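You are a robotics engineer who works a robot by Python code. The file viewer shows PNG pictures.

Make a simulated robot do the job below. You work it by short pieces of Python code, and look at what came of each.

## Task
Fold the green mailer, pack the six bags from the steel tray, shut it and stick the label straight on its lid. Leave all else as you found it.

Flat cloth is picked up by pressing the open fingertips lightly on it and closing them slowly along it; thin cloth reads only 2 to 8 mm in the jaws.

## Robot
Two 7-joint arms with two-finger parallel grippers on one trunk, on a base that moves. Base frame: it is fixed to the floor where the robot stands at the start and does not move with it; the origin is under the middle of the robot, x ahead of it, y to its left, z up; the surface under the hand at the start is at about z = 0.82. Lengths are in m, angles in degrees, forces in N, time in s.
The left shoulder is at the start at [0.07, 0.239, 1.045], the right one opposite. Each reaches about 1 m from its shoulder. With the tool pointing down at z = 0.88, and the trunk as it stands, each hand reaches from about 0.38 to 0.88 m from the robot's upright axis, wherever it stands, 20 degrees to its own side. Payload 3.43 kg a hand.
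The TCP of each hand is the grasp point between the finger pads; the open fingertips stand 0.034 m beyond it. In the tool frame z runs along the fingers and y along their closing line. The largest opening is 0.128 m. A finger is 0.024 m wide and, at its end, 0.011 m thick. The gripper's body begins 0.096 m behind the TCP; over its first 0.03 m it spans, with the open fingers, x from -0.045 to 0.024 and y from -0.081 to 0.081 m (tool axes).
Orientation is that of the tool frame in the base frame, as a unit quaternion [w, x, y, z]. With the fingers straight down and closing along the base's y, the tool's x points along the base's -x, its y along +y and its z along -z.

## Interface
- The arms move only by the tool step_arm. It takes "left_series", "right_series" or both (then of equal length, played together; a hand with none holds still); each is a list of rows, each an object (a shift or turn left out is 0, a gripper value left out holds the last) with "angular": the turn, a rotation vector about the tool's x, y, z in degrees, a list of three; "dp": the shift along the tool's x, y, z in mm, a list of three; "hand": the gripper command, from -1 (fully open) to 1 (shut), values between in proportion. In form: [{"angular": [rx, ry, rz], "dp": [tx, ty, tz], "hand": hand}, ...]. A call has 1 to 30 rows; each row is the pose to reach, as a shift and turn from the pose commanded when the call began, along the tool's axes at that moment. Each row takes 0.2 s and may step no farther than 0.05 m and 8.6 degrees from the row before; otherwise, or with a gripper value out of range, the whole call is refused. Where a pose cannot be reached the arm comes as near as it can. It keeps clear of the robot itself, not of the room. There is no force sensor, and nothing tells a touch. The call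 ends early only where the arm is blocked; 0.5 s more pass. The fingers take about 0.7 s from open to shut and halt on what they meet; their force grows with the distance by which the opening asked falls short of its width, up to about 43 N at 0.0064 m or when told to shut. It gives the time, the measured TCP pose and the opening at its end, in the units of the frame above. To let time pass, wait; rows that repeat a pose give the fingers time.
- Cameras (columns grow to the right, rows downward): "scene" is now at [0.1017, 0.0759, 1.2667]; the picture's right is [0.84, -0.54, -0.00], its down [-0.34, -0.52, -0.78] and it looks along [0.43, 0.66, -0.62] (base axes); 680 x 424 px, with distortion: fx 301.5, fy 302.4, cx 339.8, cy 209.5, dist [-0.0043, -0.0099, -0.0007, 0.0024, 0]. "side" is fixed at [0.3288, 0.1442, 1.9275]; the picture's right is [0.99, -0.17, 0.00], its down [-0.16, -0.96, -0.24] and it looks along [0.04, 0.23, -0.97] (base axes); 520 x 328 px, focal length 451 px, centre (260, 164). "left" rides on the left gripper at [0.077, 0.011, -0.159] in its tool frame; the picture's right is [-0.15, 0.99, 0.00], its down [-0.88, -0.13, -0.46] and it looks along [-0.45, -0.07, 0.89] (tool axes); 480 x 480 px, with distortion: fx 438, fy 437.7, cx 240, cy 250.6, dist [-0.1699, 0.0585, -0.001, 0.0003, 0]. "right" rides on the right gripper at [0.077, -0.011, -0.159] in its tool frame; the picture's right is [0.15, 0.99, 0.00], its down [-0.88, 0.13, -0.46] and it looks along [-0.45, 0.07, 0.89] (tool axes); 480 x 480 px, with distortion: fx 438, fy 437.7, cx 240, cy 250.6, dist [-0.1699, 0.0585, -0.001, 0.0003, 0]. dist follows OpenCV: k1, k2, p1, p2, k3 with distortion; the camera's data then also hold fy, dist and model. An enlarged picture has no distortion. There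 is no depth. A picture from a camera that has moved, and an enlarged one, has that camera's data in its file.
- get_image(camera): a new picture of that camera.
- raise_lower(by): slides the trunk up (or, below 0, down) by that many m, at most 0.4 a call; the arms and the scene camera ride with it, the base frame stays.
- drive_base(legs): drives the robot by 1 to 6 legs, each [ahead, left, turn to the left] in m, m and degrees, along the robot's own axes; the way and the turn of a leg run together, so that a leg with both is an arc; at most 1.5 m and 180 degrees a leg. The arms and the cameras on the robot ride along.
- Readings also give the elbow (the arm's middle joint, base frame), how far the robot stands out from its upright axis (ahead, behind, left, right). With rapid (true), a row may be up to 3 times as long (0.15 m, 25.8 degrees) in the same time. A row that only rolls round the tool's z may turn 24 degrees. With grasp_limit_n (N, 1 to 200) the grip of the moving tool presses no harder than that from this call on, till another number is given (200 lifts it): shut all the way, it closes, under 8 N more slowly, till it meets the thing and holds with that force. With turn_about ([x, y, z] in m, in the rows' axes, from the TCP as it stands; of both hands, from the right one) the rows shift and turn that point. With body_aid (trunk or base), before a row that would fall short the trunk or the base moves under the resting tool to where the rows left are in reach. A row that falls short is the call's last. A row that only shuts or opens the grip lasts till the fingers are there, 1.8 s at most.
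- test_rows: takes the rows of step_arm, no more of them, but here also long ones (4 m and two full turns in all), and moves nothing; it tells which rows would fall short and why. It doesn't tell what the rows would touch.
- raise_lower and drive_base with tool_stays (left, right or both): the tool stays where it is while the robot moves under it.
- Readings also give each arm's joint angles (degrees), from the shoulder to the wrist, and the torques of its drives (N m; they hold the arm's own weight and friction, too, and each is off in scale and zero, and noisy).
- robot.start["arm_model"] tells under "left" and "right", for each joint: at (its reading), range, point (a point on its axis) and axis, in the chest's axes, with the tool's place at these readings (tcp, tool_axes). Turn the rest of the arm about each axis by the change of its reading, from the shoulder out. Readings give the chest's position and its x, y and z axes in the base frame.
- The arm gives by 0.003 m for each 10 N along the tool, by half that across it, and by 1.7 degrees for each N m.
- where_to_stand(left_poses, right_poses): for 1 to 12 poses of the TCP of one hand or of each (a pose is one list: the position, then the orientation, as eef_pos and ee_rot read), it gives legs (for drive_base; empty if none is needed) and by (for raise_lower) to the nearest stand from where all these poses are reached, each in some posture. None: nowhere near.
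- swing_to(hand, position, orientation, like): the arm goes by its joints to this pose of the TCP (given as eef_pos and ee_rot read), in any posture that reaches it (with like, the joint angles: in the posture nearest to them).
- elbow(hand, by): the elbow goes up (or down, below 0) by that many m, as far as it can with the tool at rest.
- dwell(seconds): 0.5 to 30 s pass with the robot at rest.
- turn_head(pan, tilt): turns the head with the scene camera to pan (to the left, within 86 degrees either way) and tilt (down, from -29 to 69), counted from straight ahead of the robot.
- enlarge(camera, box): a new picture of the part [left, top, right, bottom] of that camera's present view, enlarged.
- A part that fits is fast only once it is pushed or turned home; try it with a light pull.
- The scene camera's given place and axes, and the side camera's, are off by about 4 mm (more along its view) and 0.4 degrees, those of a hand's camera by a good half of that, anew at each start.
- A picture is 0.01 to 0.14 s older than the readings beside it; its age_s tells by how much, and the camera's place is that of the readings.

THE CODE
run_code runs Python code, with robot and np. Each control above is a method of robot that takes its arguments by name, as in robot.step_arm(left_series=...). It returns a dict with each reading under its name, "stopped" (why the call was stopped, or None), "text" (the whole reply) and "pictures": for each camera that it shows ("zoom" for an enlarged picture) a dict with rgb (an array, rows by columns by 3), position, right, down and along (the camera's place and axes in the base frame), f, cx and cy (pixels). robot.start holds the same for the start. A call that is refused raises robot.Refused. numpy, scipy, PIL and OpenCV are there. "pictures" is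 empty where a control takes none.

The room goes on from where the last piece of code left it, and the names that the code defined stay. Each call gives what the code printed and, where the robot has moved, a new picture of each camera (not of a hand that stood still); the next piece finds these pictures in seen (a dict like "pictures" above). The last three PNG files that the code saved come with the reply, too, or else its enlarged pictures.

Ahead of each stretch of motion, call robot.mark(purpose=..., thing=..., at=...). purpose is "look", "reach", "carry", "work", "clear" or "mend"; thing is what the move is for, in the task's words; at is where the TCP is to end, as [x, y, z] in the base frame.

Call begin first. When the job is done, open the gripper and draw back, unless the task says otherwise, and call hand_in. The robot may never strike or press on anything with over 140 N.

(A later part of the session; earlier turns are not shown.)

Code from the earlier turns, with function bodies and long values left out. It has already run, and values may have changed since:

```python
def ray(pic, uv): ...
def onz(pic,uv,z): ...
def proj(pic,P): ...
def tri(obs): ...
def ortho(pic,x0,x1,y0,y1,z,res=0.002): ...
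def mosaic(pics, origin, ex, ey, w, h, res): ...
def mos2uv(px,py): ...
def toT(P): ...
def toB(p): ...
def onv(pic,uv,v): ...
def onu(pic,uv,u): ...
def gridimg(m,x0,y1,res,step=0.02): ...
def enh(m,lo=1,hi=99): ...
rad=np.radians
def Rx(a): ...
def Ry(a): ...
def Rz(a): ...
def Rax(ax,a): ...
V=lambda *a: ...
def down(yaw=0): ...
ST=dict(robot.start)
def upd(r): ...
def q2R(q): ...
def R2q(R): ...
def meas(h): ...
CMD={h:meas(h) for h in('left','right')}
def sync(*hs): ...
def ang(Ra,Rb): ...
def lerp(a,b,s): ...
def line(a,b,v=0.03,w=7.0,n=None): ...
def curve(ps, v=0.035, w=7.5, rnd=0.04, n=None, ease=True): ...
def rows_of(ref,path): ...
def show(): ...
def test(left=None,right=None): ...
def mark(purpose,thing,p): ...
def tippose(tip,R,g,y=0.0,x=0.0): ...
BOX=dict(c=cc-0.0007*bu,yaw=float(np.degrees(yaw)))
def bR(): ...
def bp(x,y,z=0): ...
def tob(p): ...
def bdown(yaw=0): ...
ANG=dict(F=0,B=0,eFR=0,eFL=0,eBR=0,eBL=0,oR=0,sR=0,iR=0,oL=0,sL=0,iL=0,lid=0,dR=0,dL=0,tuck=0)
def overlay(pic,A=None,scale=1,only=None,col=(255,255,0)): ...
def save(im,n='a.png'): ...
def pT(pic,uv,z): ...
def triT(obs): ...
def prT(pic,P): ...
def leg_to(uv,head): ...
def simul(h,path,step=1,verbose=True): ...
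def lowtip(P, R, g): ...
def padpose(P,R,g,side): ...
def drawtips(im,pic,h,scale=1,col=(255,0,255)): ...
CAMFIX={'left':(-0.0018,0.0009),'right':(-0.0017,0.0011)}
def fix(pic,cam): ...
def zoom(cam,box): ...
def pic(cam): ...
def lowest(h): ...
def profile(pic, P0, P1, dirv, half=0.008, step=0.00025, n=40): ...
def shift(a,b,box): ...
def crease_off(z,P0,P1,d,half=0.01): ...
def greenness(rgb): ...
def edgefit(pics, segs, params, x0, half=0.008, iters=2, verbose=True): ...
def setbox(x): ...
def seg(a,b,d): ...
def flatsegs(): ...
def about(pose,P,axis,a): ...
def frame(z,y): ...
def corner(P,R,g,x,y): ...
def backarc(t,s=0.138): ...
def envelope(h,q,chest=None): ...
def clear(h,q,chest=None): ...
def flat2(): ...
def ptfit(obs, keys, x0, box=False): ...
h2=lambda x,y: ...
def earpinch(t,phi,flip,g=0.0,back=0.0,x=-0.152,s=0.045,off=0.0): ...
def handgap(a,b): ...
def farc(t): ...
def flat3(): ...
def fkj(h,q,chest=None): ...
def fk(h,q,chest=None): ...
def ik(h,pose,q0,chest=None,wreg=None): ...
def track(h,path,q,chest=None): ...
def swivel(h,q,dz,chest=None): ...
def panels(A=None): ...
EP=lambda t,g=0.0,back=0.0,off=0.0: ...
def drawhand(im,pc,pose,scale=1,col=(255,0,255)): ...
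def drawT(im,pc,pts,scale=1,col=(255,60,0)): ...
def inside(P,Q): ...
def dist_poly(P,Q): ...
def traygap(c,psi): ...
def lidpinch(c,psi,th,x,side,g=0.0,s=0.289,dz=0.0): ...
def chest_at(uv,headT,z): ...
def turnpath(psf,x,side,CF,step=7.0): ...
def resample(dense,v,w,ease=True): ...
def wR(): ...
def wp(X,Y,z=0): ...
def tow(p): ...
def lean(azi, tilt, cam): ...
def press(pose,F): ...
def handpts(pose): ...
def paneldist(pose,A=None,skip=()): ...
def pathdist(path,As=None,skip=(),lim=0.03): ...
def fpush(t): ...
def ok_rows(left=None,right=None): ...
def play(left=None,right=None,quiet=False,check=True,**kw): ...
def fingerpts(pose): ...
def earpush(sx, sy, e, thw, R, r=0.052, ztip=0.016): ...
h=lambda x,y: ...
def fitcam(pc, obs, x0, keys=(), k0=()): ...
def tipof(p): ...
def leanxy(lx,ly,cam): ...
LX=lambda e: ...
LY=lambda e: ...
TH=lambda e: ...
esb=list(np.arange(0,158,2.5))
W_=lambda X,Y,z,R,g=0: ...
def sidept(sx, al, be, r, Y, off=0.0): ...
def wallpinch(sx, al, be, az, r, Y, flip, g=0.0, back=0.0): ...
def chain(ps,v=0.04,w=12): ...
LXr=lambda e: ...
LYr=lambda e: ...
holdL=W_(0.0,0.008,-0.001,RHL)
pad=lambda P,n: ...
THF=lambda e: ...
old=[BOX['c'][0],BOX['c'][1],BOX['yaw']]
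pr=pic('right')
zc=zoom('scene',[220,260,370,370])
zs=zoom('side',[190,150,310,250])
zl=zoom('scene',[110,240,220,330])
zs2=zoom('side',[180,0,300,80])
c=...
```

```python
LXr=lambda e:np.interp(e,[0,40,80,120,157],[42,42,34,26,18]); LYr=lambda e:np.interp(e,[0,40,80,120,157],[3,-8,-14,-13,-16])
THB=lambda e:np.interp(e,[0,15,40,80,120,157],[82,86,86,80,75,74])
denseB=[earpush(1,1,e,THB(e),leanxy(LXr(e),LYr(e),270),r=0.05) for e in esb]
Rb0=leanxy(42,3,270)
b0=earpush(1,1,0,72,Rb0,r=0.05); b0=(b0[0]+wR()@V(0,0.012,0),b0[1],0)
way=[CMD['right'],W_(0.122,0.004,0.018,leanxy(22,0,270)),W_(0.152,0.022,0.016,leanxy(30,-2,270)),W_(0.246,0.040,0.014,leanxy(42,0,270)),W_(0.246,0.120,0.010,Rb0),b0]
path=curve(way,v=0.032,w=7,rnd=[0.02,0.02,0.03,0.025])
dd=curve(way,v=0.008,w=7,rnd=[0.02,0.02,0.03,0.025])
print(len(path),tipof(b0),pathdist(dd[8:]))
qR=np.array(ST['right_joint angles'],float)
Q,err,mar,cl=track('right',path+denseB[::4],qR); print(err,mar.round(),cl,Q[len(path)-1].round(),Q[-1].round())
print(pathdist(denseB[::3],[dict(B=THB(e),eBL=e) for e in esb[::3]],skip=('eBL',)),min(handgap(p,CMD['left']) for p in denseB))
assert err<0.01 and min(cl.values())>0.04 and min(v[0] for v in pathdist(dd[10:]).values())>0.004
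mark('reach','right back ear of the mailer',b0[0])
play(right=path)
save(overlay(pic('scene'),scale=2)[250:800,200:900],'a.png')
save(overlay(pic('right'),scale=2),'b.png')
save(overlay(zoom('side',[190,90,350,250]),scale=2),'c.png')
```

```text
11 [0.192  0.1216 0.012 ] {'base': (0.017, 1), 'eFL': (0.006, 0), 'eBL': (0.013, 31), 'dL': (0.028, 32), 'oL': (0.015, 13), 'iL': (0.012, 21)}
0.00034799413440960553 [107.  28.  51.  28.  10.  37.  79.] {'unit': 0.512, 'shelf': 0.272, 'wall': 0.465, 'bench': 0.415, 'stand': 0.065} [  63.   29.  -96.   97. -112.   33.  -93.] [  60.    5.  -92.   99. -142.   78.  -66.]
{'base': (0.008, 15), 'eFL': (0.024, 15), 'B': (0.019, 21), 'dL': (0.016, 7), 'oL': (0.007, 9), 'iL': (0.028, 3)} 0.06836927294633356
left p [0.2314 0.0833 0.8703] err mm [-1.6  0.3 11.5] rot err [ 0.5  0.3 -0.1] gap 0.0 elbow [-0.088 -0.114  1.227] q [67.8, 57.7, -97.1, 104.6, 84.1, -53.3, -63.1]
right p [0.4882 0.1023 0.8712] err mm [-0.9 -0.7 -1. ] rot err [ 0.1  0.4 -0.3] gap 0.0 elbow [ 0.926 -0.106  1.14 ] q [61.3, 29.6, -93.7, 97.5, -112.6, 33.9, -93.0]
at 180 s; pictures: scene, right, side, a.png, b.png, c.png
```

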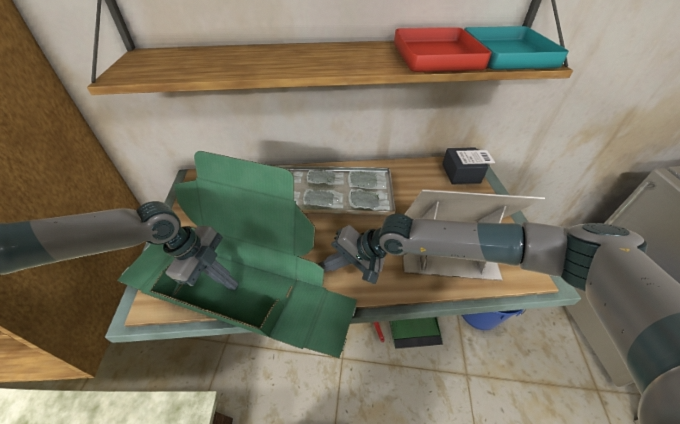

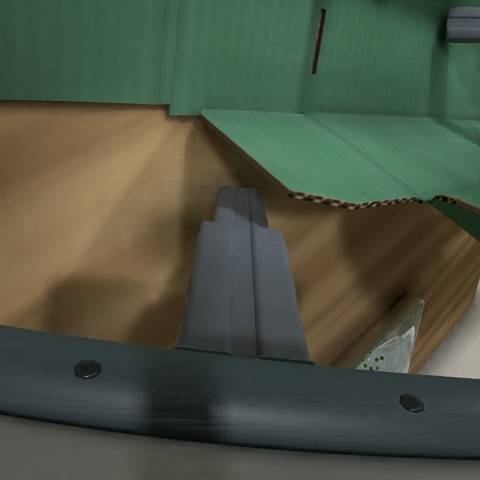

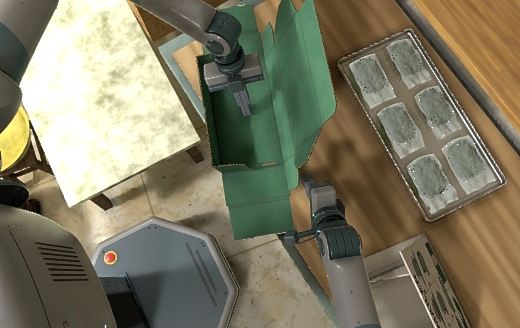

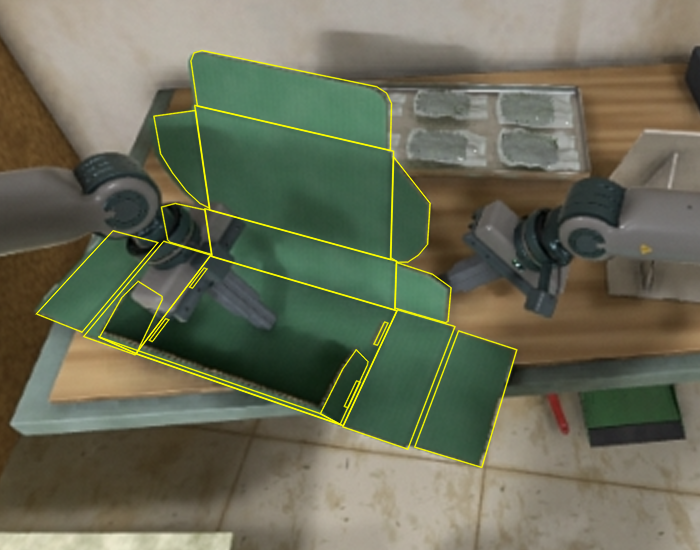

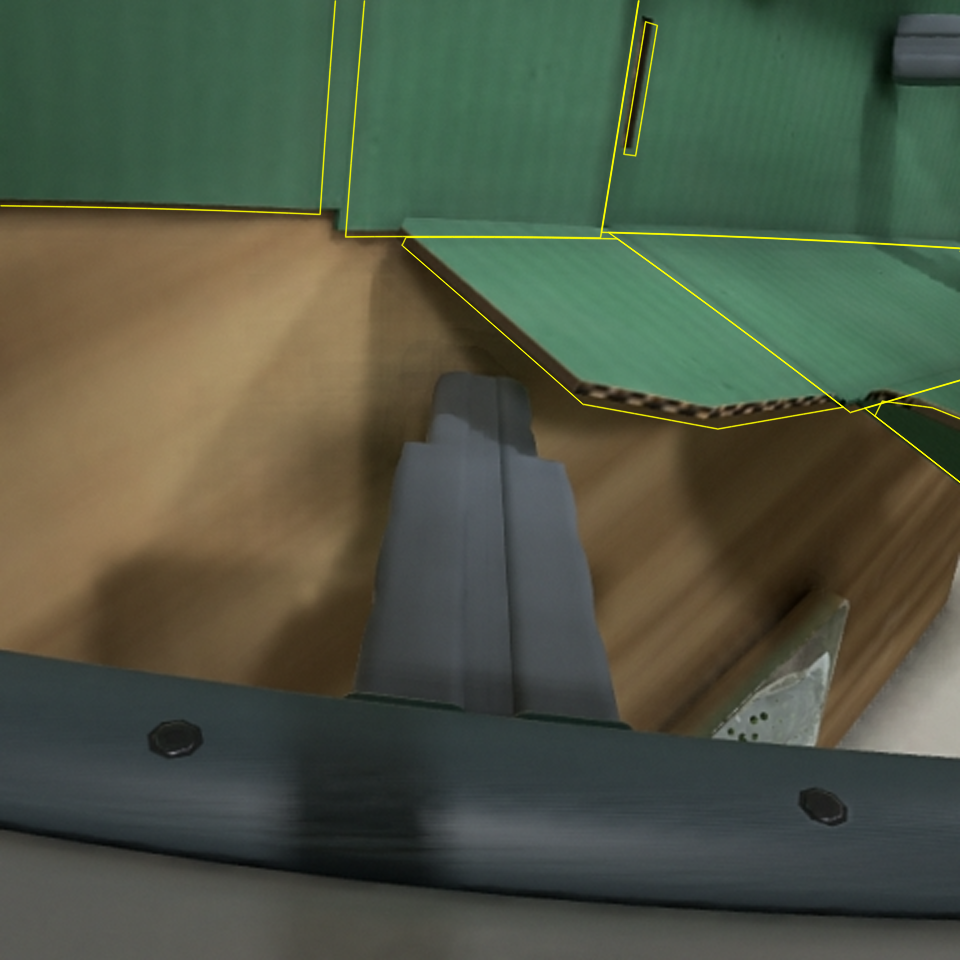

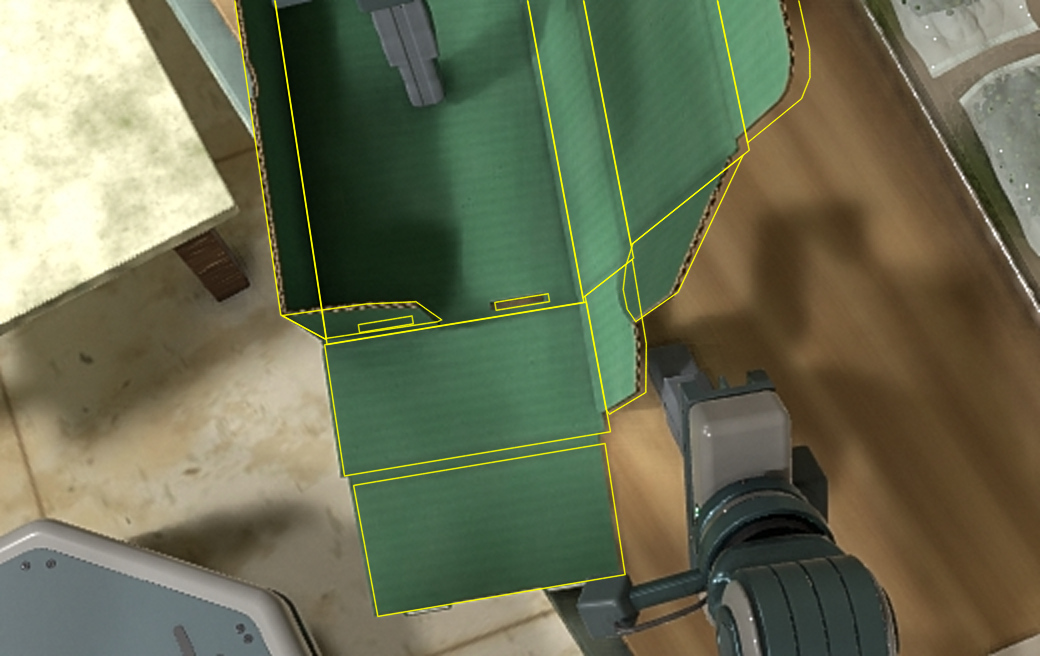

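```python
c=wp(0.0,-0.002,0); setbox([c[0],c[1],156.9]); ANG['B']=73
esb=list(np.arange(0,156,2.5))
denseB=[earpush(1,1,e,THB(e),leanxy(LXr(e),LYr(e),270),r=0.05) for e in esb]
path=resample(line(CMD['right'],denseB[0],n=10)+denseB[1:],0.015,6)
print(len(path))
mark('work','right back ear of the mailer',denseB[-1][0])
play(right=path)
ANG['eBL']=155
save(overlay(pic('scene'),scale=2)[250:800,200:900],'a.png')
save(overlay(pic('right'),scale=2),'b.png')
save(overlay(zoom('side',[190,90,350,250]),scale=2),'c.png')
```

```text
14
left p [0.2315 0.0834 0.8703] err mm [-1.5  0.3 11.5] rot err [ 0.6  0.1 -0.1] gap 0.0 elbow [-0.088 -0.115  1.226] q [67.9, 57.7, -97.0, 104.7, 84.1, -53.4, -63.0]
right p [0.3605 0.0645 0.8811] err mm [-1.7 -0.2 -1.3] rot err [-0.4  0.2 -0.3] gap 0.0 elbow [ 0.741 -0.057  1.106] q [59.0, 3.9, -90.7, 98.2, -142.4, 80.5, -66.4]
at 183 s; pictures: scene, right, side, a.png, b.png, c.png
```

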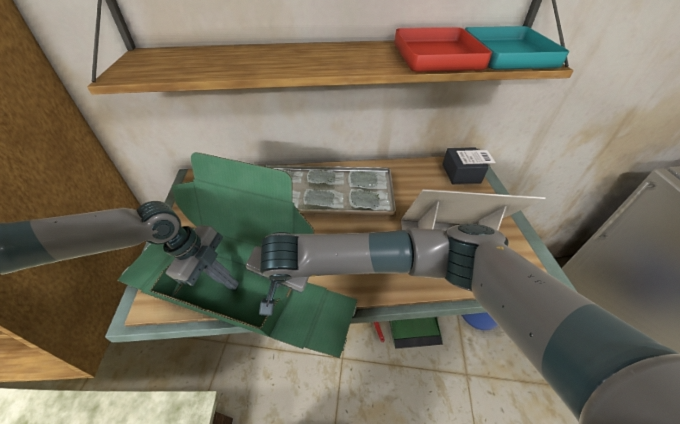

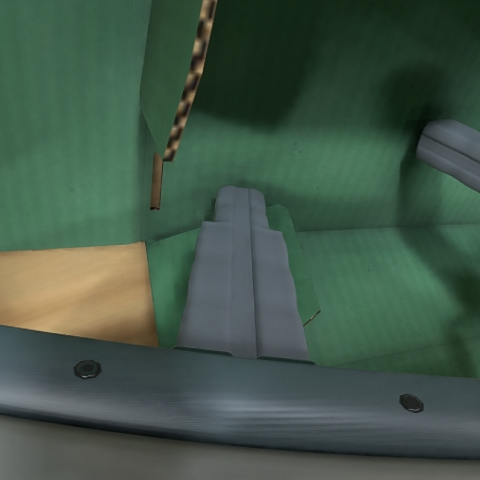

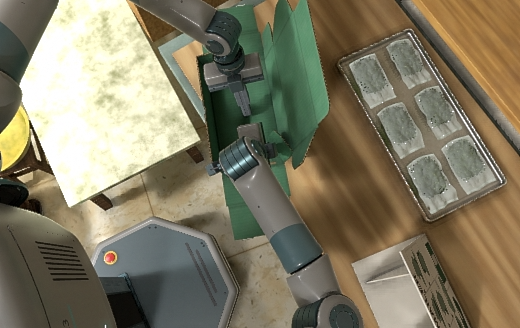

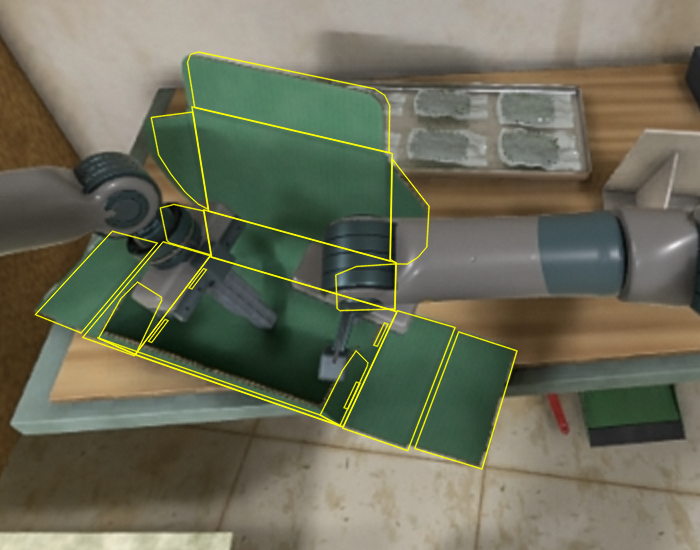

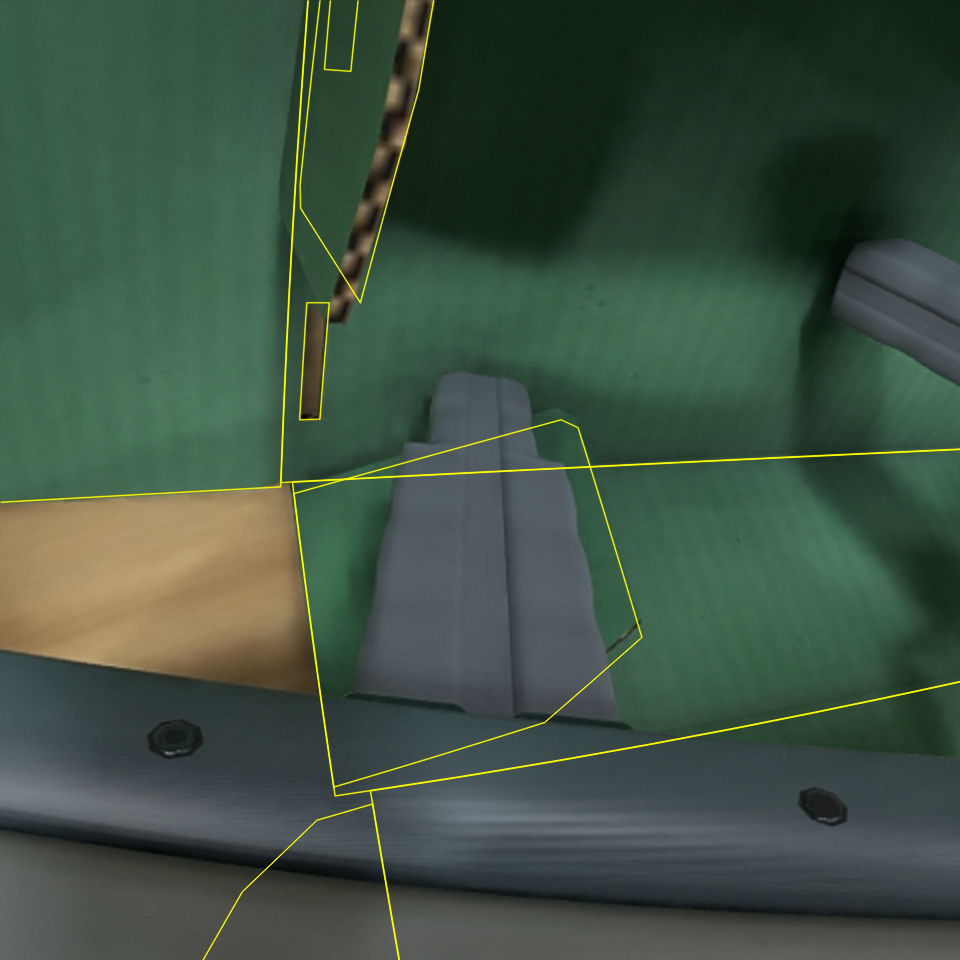

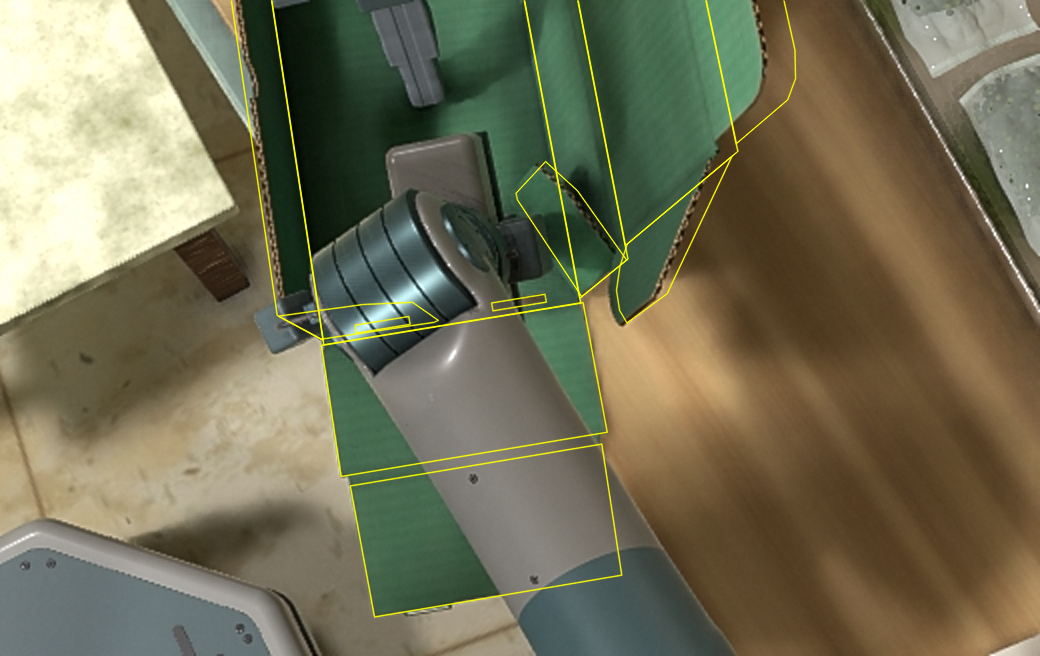

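```python
ANG['eBL']=85; ANG['eFL']=85; ANG['F']=77; ANG['B']=74
YH=-0.042
def hookpose(sx,al,depth,clear,g,R,Y):
    # outer finger's pad under the end of the straight side wall raised by al
    Rw=wR().T@R; u=lambda a:V(sx*np.cos(rad(a)),0,np.sin(rad(a)))
    E=V(sx*0.145,Y,-0.0015)+u(al)*0.1695+u(al-90)*0.0015
    side=-1 if Rw[2,1]>0 else 1; n=-side*Rw[:,1]
    return padpose(wp(*(E+Rw[:,2]*depth-n*clear)),R,g,side)
RK=leanxy(45,0,270)
h0=hookpose(1,0,0.026,0.007,0.05,RK,YH)
way=[CMD['right'],earpush(1,1,120,74,leanxy(24,-13,270),r=0.052),W_(0.165,0.024,0.016,leanxy(32,-9,270)),W_(0.23,0.0,0.018,leanxy(40,-3,270),0.02),
     hookpose(1,0,-0.034,0.003,0.05,RK,YH),hookpose(1,0,-0.012,0.012,0.05,RK,YH),h0]
rnd=[0.012,0.02,0.03,0.015,0.01]
path=curve(way,v=0.034,w=7,rnd=rnd); dd=curve(way,v=0.004,w=7,rnd=rnd)
print(len(path),tipof(h0),pathdist(dd[25:]),pathdist(dd[:25],skip=('eBL',)))
print([round(paneldist(p)['iL'],3) for p in path])
qR=np.array(ST['right_joint angles'],float)
lift=[hookpose(1,a,0.026,0,0.05,RK,YH) for a in range(0,46,5)]
pin=[wallpinch(1,a,b,180,0.056,YH,1) for a,b in[(45,45),(45,60),(45,75),(45,90),(45,105),(45,112)]]
Q,err,mar,cl=track('right',path+lift+pin,qR); print(err,mar.round(),cl,Q[len(path)-1].round(),Q[-1].round())
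print('low finger v',[fingerpts(h0)[fingerpts(h0)[:,2]<0.83][:,1].max()])
```

```text
10 [ 0.2834 -0.042  -0.0087] {'eBL': (0.029, 0), 'oL': (0.017, 1), 'iL': (0.009, 52)} {'base': (0.009, 3), 'eFL': (0.02, 17), 'B': (0.022, 0), 'oL': (0.011, 10)}
[0.098, 0.071, 0.05, 0.023, 0.017, 0.016, 0.015, 0.027, 0.014, 0.009]
0.00032061399686917355 [ 96.  12.  54.   9.  11.   6. 102.] {'unit': 0.501, 'shelf': 0.299, 'wall': 0.522, 'bench': 0.442, 'stand': 0.107} [  40.   41.  -89.  126. -153.   43.  -70.] [ 74. -11. -93.  86. -96. 109. -63.]
low finger v [np.float64(-0.07366696602469339)]
at 183 s; pictures: none, as the robot has not moved
```

```python
def flow(ps,vs,w=7.5,rnd=0.03,ease=True):
    # rounded path through poses; vs = row length at each pose
    dense=[ps[0]]; sp=[vs[0]]; cur=ps[0]; cv=vs[0]
    for i in range(1,len(ps)-1):
        a,b,c=ps[i-1],ps[i],ps[i+1]; rr=rnd[i-1] if isinstance(rnd,(list,tuple)) else rnd
        p=lerp(b,a,min(0.5,rr/(np.linalg.norm(b[0]-a[0])+1e-9))); q=lerp(b,c,min(0.5,rr/(np.linalg.norm(c[0]-b[0])+1e-9)))
        dense+=line(cur,p,n=20); sp+=list(np.linspace(cv,vs[i],21)[1:])
        for s in np.linspace(0,1,13)[1:]: dense.append(lerp(lerp(p,b,s),lerp(b,q,s),s)); sp.append(vs[i])
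        cur=q; cv=vs[i]
    dense+=line(cur,ps[-1],n=20); sp+=list(np.linspace(cv,vs[-1],21)[1:])
    c=np.r_[0,np.cumsum([max(np.linalg.norm(b[0]-a[0])/v,ang(a[1],b[1])/w,abs(a[2]-b[2])/0.035,1e-9) for a,b,v in zip(dense,dense[1:],sp[1:])])]
    n=int(np.ceil(c[-1]+(1.0 if ease else 0))); wts=np.ones(n)
    if ease and n>2: wts[0]=wts[-1]=0.5
    out=[]
    for t in np.cumsum(wts)/wts.sum()*c[-1]:
        i=min(len(c)-2,max(0,np.searchsorted(c,t)-1)); out.append(lerp(dense[i],dense[i+1],min(1,(t-c[i])/(c[i+1]-c[i]))))
    out[-1]=ps[-1]; return out
path=flow(way,[0.025,0.025,0.03,0.04,0.02,0.012,0.016],rnd=rnd)
print(len(path),[round(paneldist(p)['iL'],3) for p in path])
mark('reach','right side wall of the mailer',h0[0])
play(right=path)
save(overlay(pic('scene'),scale=2)[250:800,200:900],'a.png')
save(overlay(pic('right'),scale=2),'b.png')
zs=zoom('side',[190,120,330,270]); save(np.hstack([zs['rgb'],overlay(zs)]),'c.png')
```

```text
14 [0.101, 0.082, 0.063, 0.045, 0.02, 0.017, 0.015, 0.018, 0.029, 0.023, 0.017, 0.015, 0.013, 0.009]
left p [0.2316 0.0833 0.8703] err mm [-1.4  0.3 11.5] rot err [ 0.5  0.3 -0.1] gap 0.0 elbow [-0.087 -0.114  1.227] q [67.8, 57.6, -97.1, 104.4, 84.2, -53.3, -63.1]
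right p [ 0.5068 -0.0893  0.8491] err mm [-1.9 -2.1 -1.3] rot err [-0.2  0.1 -0.3] gap 0.0497 elbow [ 0.988 -0.232  1.063] q [39.5, 41.1, -89.0, 125.6, -154.2, 42.9, -69.4]
at 186 s; pictures: scene, right, side, a.png, b.png, c.png
```

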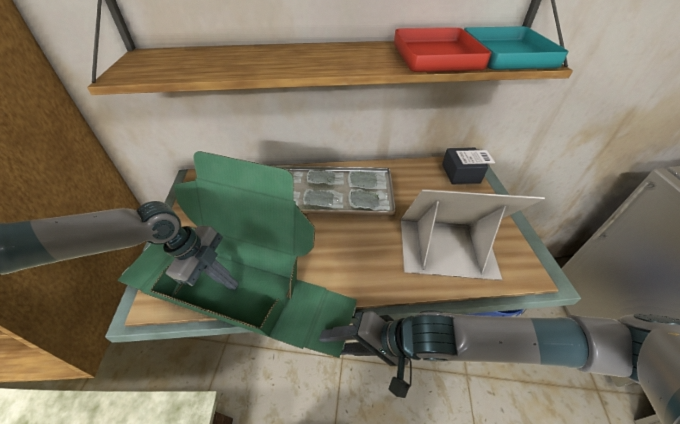

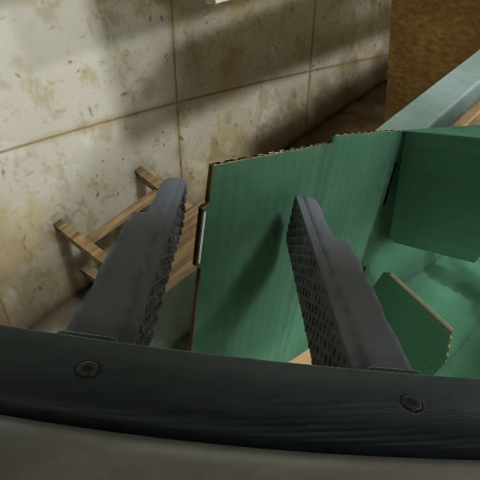

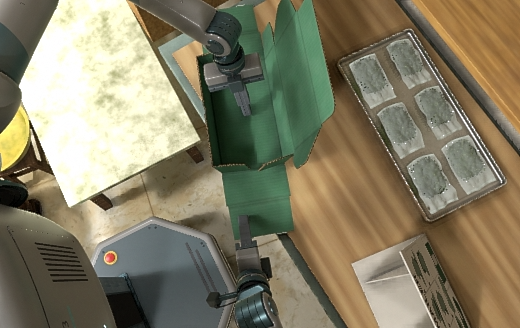

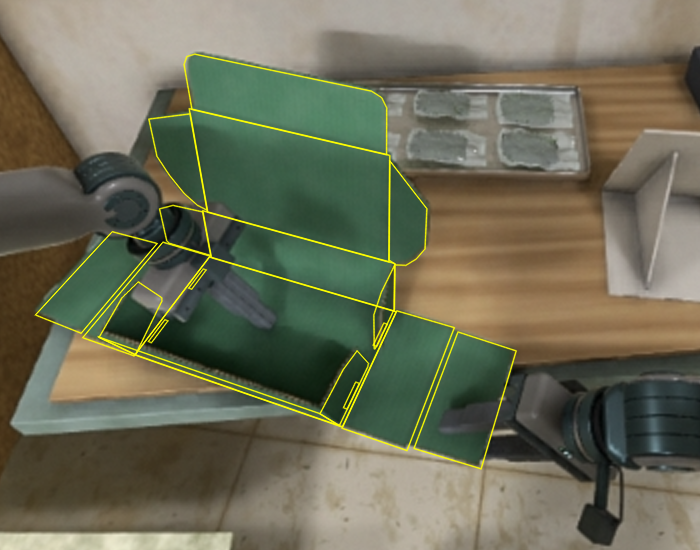

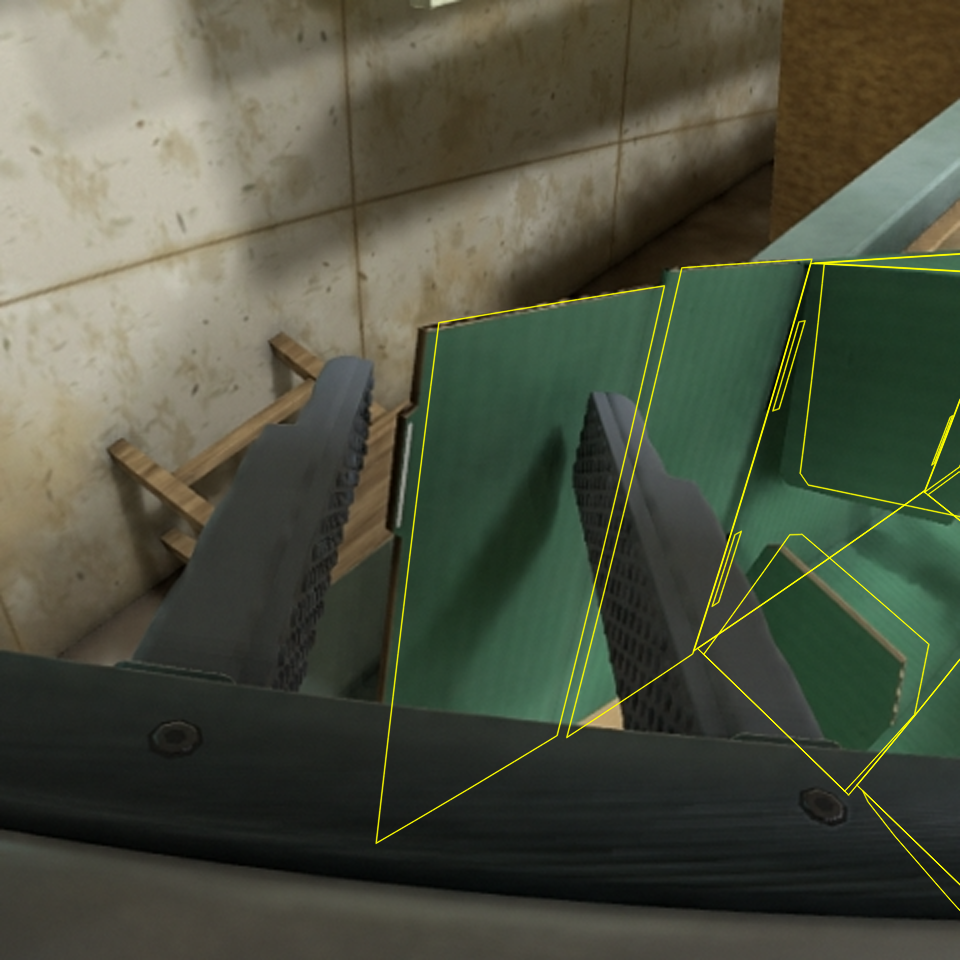

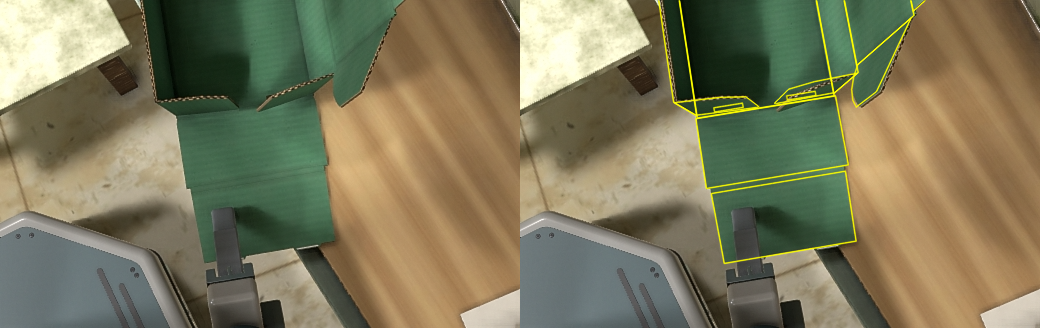

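```python
ANG['eBL']=78; ANG['eFL']=84; ANG['B']=73
als=[0,3,7,12,18,24,30,36,41,44.5]; gs=[0.05,0.05,0.05,0.05,0.045,0.038,0.03,0.022,0.015,0.010]
lift=[hookpose(1,a,0.027,0,g,RK,YH) for a,g in zip(als,gs)]
pk=wallpinch(1,45,45,180,0.055,YH,1,g=0.0)
mark('work','right side wall of the mailer',pk[0])
play(right=lift+[pk,pk])
ANG['oL']=45
save(overlay(pic('scene'),scale=2)[250:800,200:900],'a.png')
save(overlay(pic('right'),scale=2),'b.png')
```

```text
left p [0.2313 0.084  0.8702] err mm [-1.7  0.9 11.4] rot err [ 0.6  0.1 -0.1] gap 0.0 elbow [-0.085 -0.112  1.228] q [67.8, 57.6, -97.1, 104.4, 84.1, -53.1, -63.2]
right p [ 0.4729 -0.0731  0.9578] err mm [-1.2 -0.7 -0.5] rot err [-0.1 -0.  -0.1] gap 0.0019 elbow [ 0.964 -0.171  1.095] q [49.3, 36.0, -84.8, 135.5, -145.7, 57.9, -63.1]
at 189 s; pictures: scene, right, side, a.png, b.png
```

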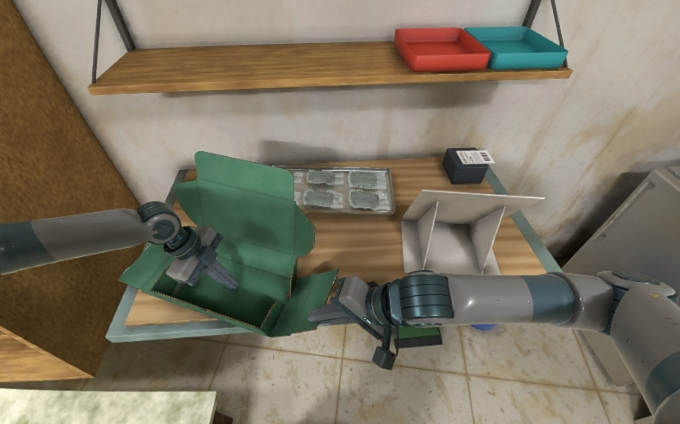

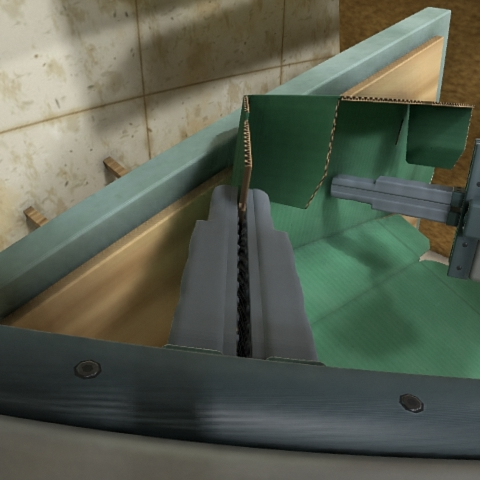

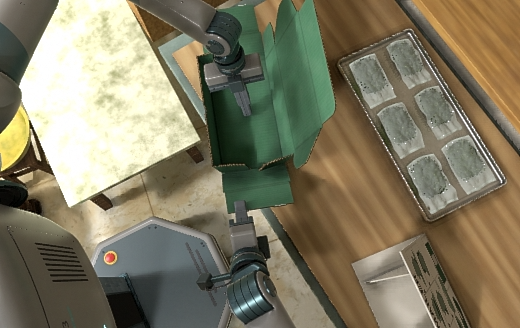

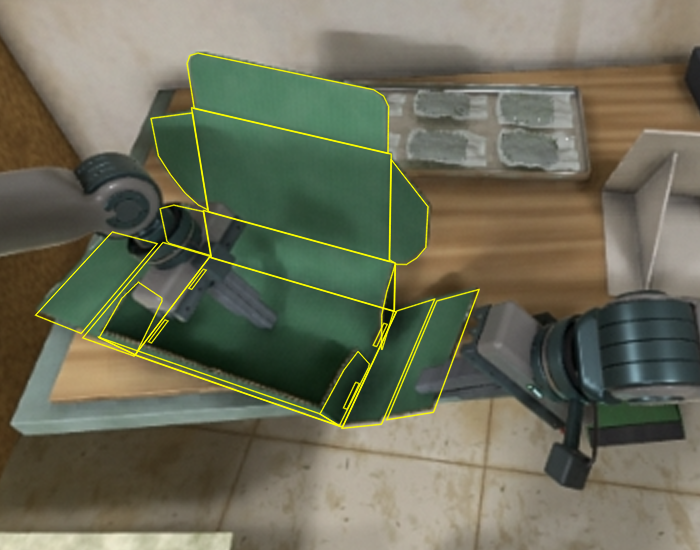

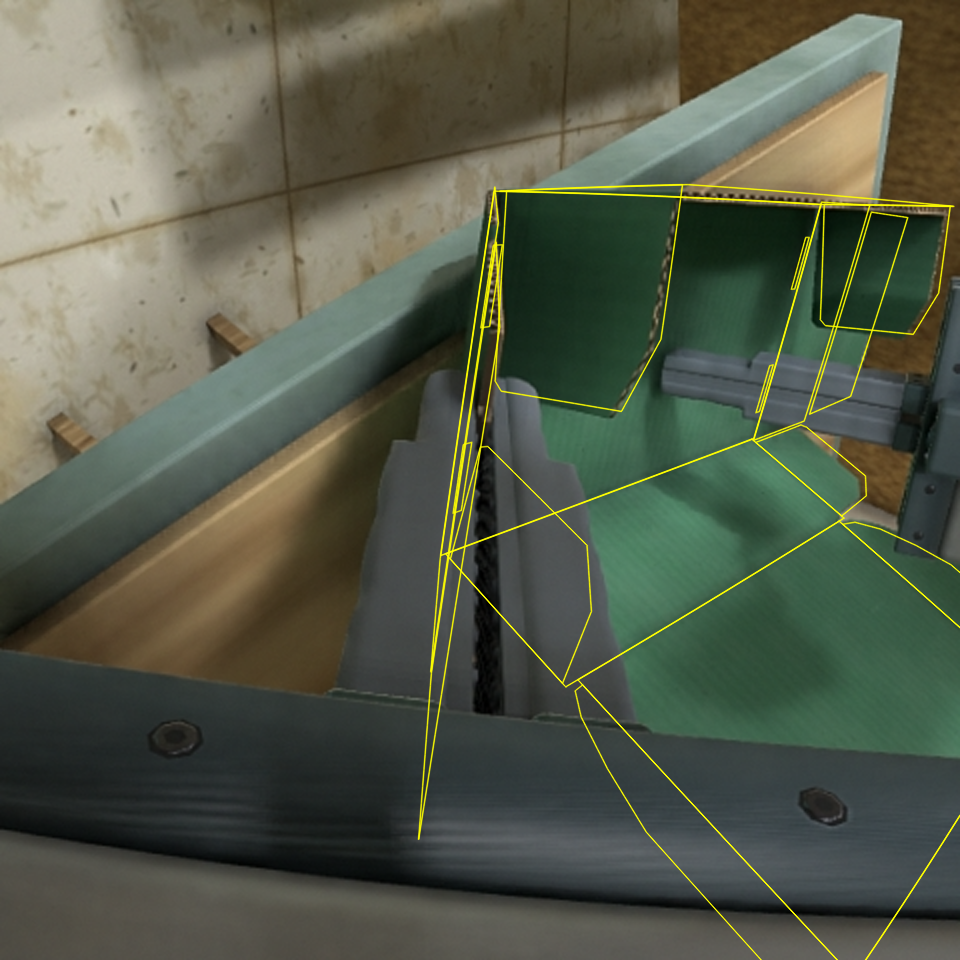

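```python
bs=[48,54,61,68,75,82,89,96,103,109,112]
roll=[wallpinch(1,45,b,180,0.055,YH,1) for b in bs]
print(min(handgap(p,CMD['left']) for p in roll), paneldist(roll[-1])['dL'])
play(right=roll)
ANG['sL']=33.5; ANG['iL']=33.5
save(overlay(pic('scene'),scale=2)[250:800,200:900],'a.png')
save(overlay(pic('right'),scale=2),'b.png')
z=zoom('right',[200,60,300,160]); save(np.hstack([z['rgb'],overlay(z)]),'c.png')
```

```text
0.07811424385489706 0.11458215385840347
left p [0.2313 0.0841 0.8702] err mm [-1.6  1.  11.4] rot err [ 0.6  0.  -0.1] gap 0.0 elbow [-0.087 -0.111  1.226] q [67.9, 57.6, -97.0, 104.7, 84.1, -53.2, -63.0]
right p [ 0.3827 -0.034   0.9784] err mm [ 0.2 -0.7 -1.3] rot err [-0.6 -0.  -0.3] gap 0.0019 elbow [ 0.636 -0.01   1.261] q [81.4, -11.1, -101.0, 86.8, -87.4, 99.7, -62.7]
at 191 s; pictures: scene, right, side, a.png, b.png, c.png
```

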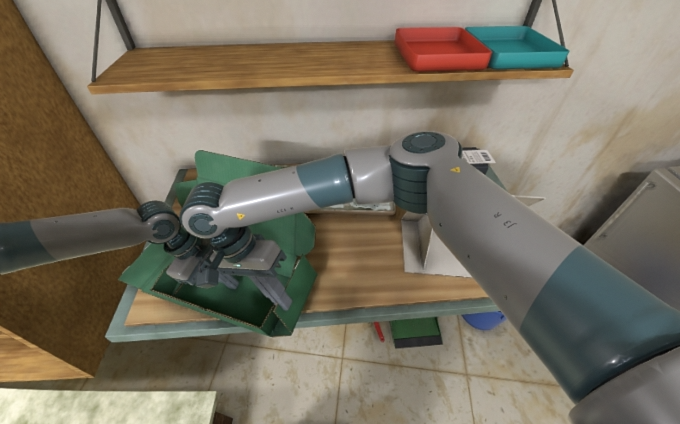

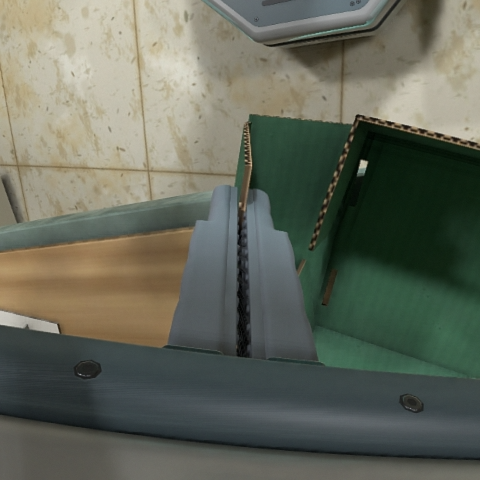

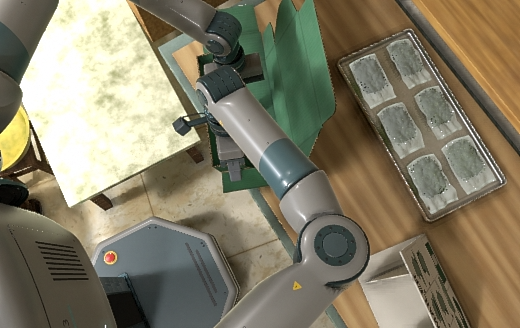

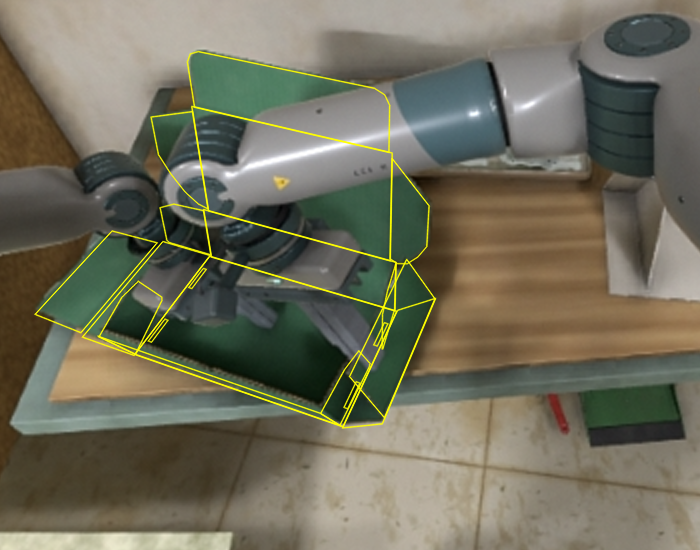

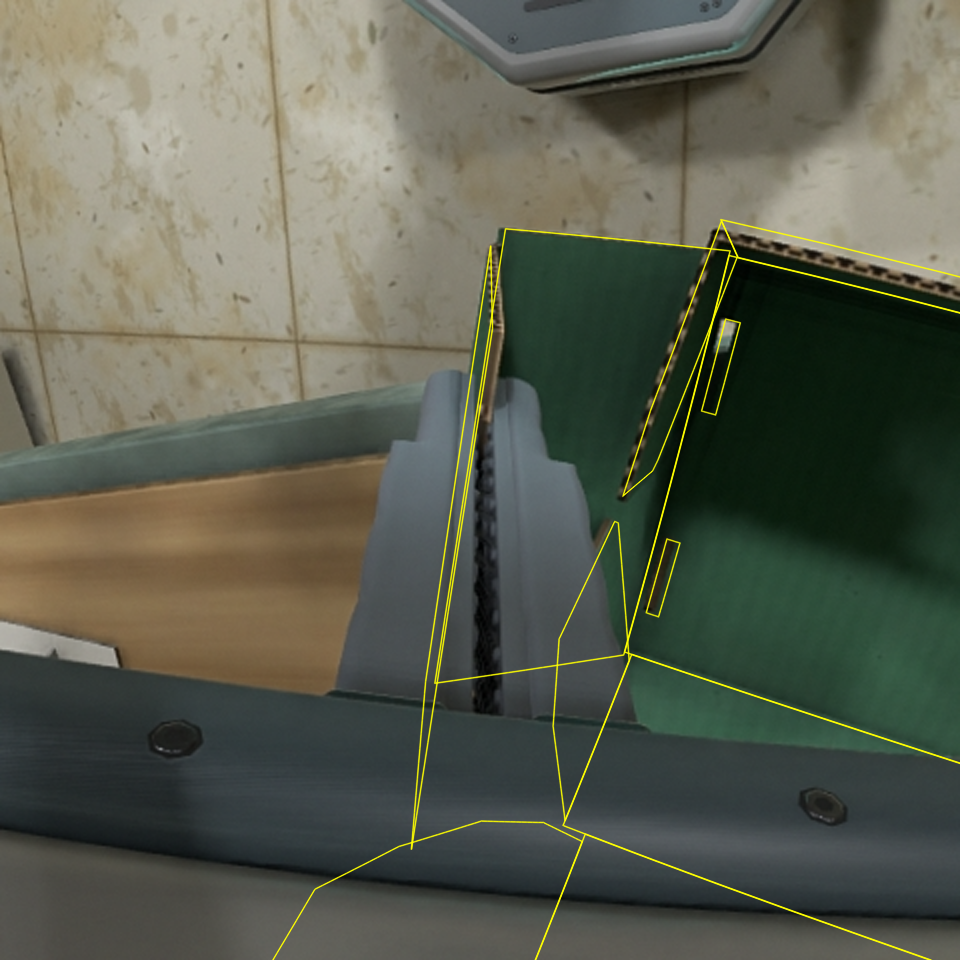

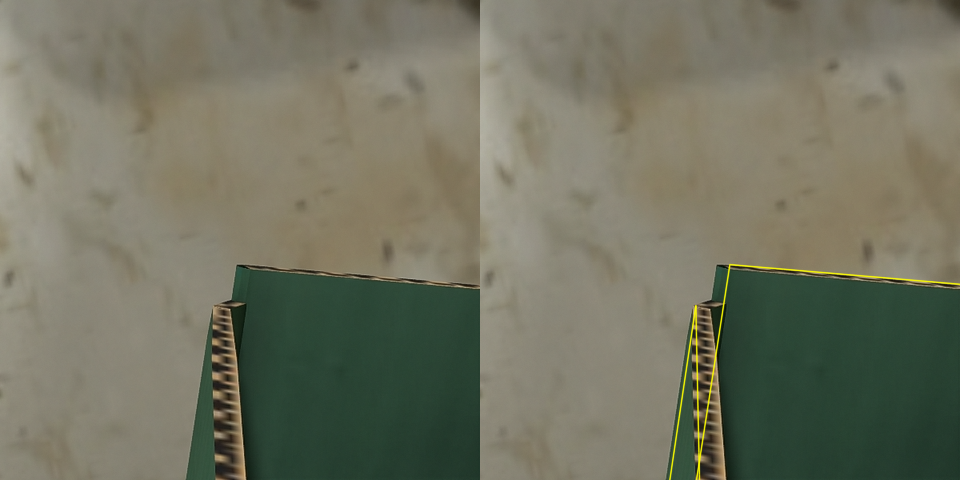

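```python
z=zoom('scene',[255,295,325,345]); z2=zoom('scene',[275,225,345,290]); z3=zoom('side',[215,130,305,200])
save(np.hstack([z['rgb'],overlay(z)]),'a.png'); save(np.hstack([z2['rgb'],overlay(z2)]),'b.png'); save(np.hstack([z3['rgb'],overlay(z3)]),'c.png')
P=panels(); print([tow(p).round(3) for p in P['dL']])
```

```text
[array([0.134, 0.104, 0.08 ]), array([0.148, 0.096, 0.086]), array([0.165, 0.09 , 0.101]), array([0.182, 0.087, 0.126]), array([0.195, 0.086, 0.153]), array([0.195, 0.102, 0.205]), array([0.134, 0.146, 0.218])]
at 191 s; pictures: a.png, b.png, c.png
```

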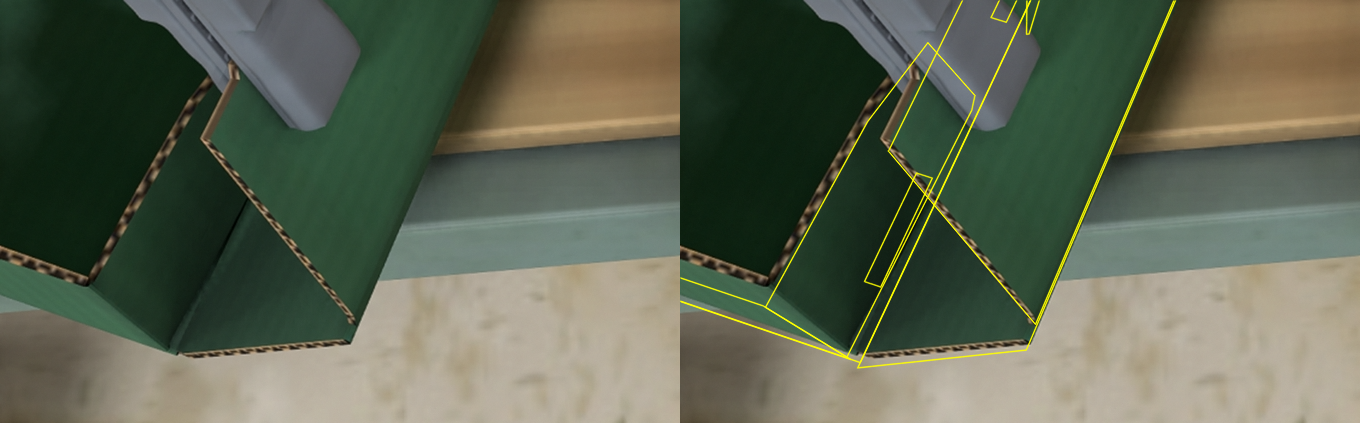

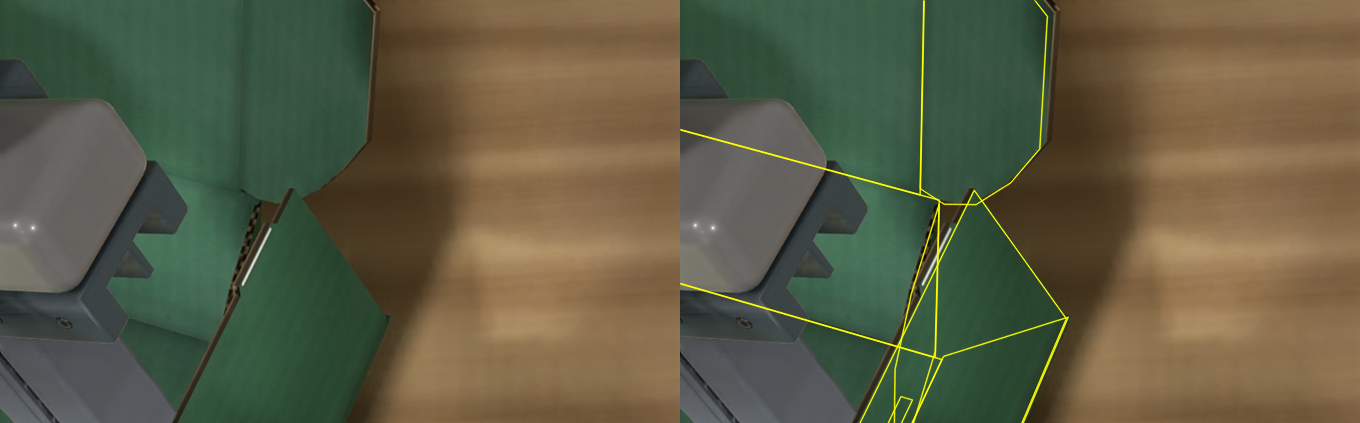

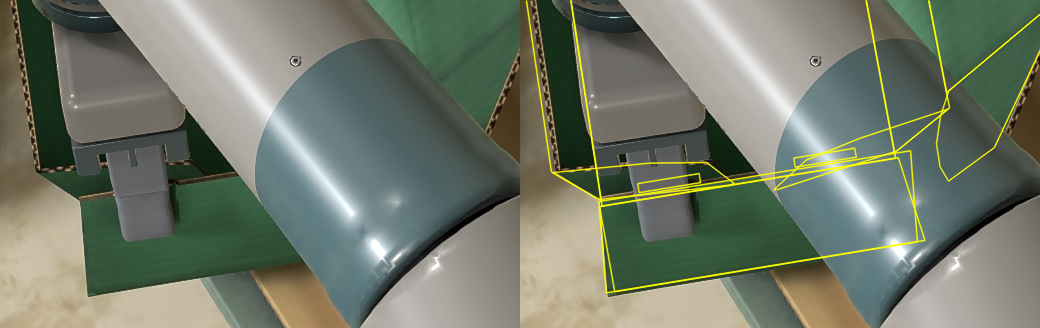

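```python
ab=[(49,112),(57,112),(66,111),(75,111),(82,110),(86,110)]
up=[wallpinch(1,a,b,180,0.055,YH,1) for a,b in ab]
print([round(handgap(p,CMD['left']),3) for p in up])
Q,err,mar,cl=track('right',up,np.array(ST['right_joint angles'],float)); print(err,mar.round(),cl)
PL=fkj('left',ST['left_joint angles'])[0]; PR=fkj('right',Q[-1])[0]; print('wrists',np.linalg.norm(PL[5]-PR[5]).round(3),np.linalg.norm(PL[6]-PR[6]).round(3))
assert min(handgap(p,CMD['left']) for p in up)>0.03
play(right=up)
ANG.update(oL=86,sL=12,iL=12,eBL=86,eFL=87)
save(overlay(pic('scene'),scale=2)[250:800,200:900],'a.png')
save(overlay(pic('right'),scale=2),'b.png')
```

```text
[0.076, 0.071, 0.065, 0.054, 0.05, 0.045]
5.99119345842145e-06 [ 87.   6.  46.  59.  76.  14. 105.] {'unit': 0.458, 'shelf': 0.281, 'wall': 0.536, 'bench': 0.482, 'stand': 0.175}
wrists 0.178 0.181
left p [0.2313 0.0841 0.8702] err mm [-1.6  1.  11.4] rot err [ 0.5 -0.1 -0.1] gap 0.0 elbow [-0.087 -0.111  1.226] q [67.9, 57.6, -97.0, 104.7, 84.1, -53.2, -62.9]
right p [ 0.3345 -0.0135  1.0029] err mm [-1.1 -0.1 -1.5] rot err [-0.6  0.1 -0.4] gap 0.0019 elbow [ 0.597 -0.013  1.274] q [83.3, -16.5, -98.5, 77.9, -86.5, 100.4, -66.7]
at 193 s; pictures: scene, right, side, a.png, b.png
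```

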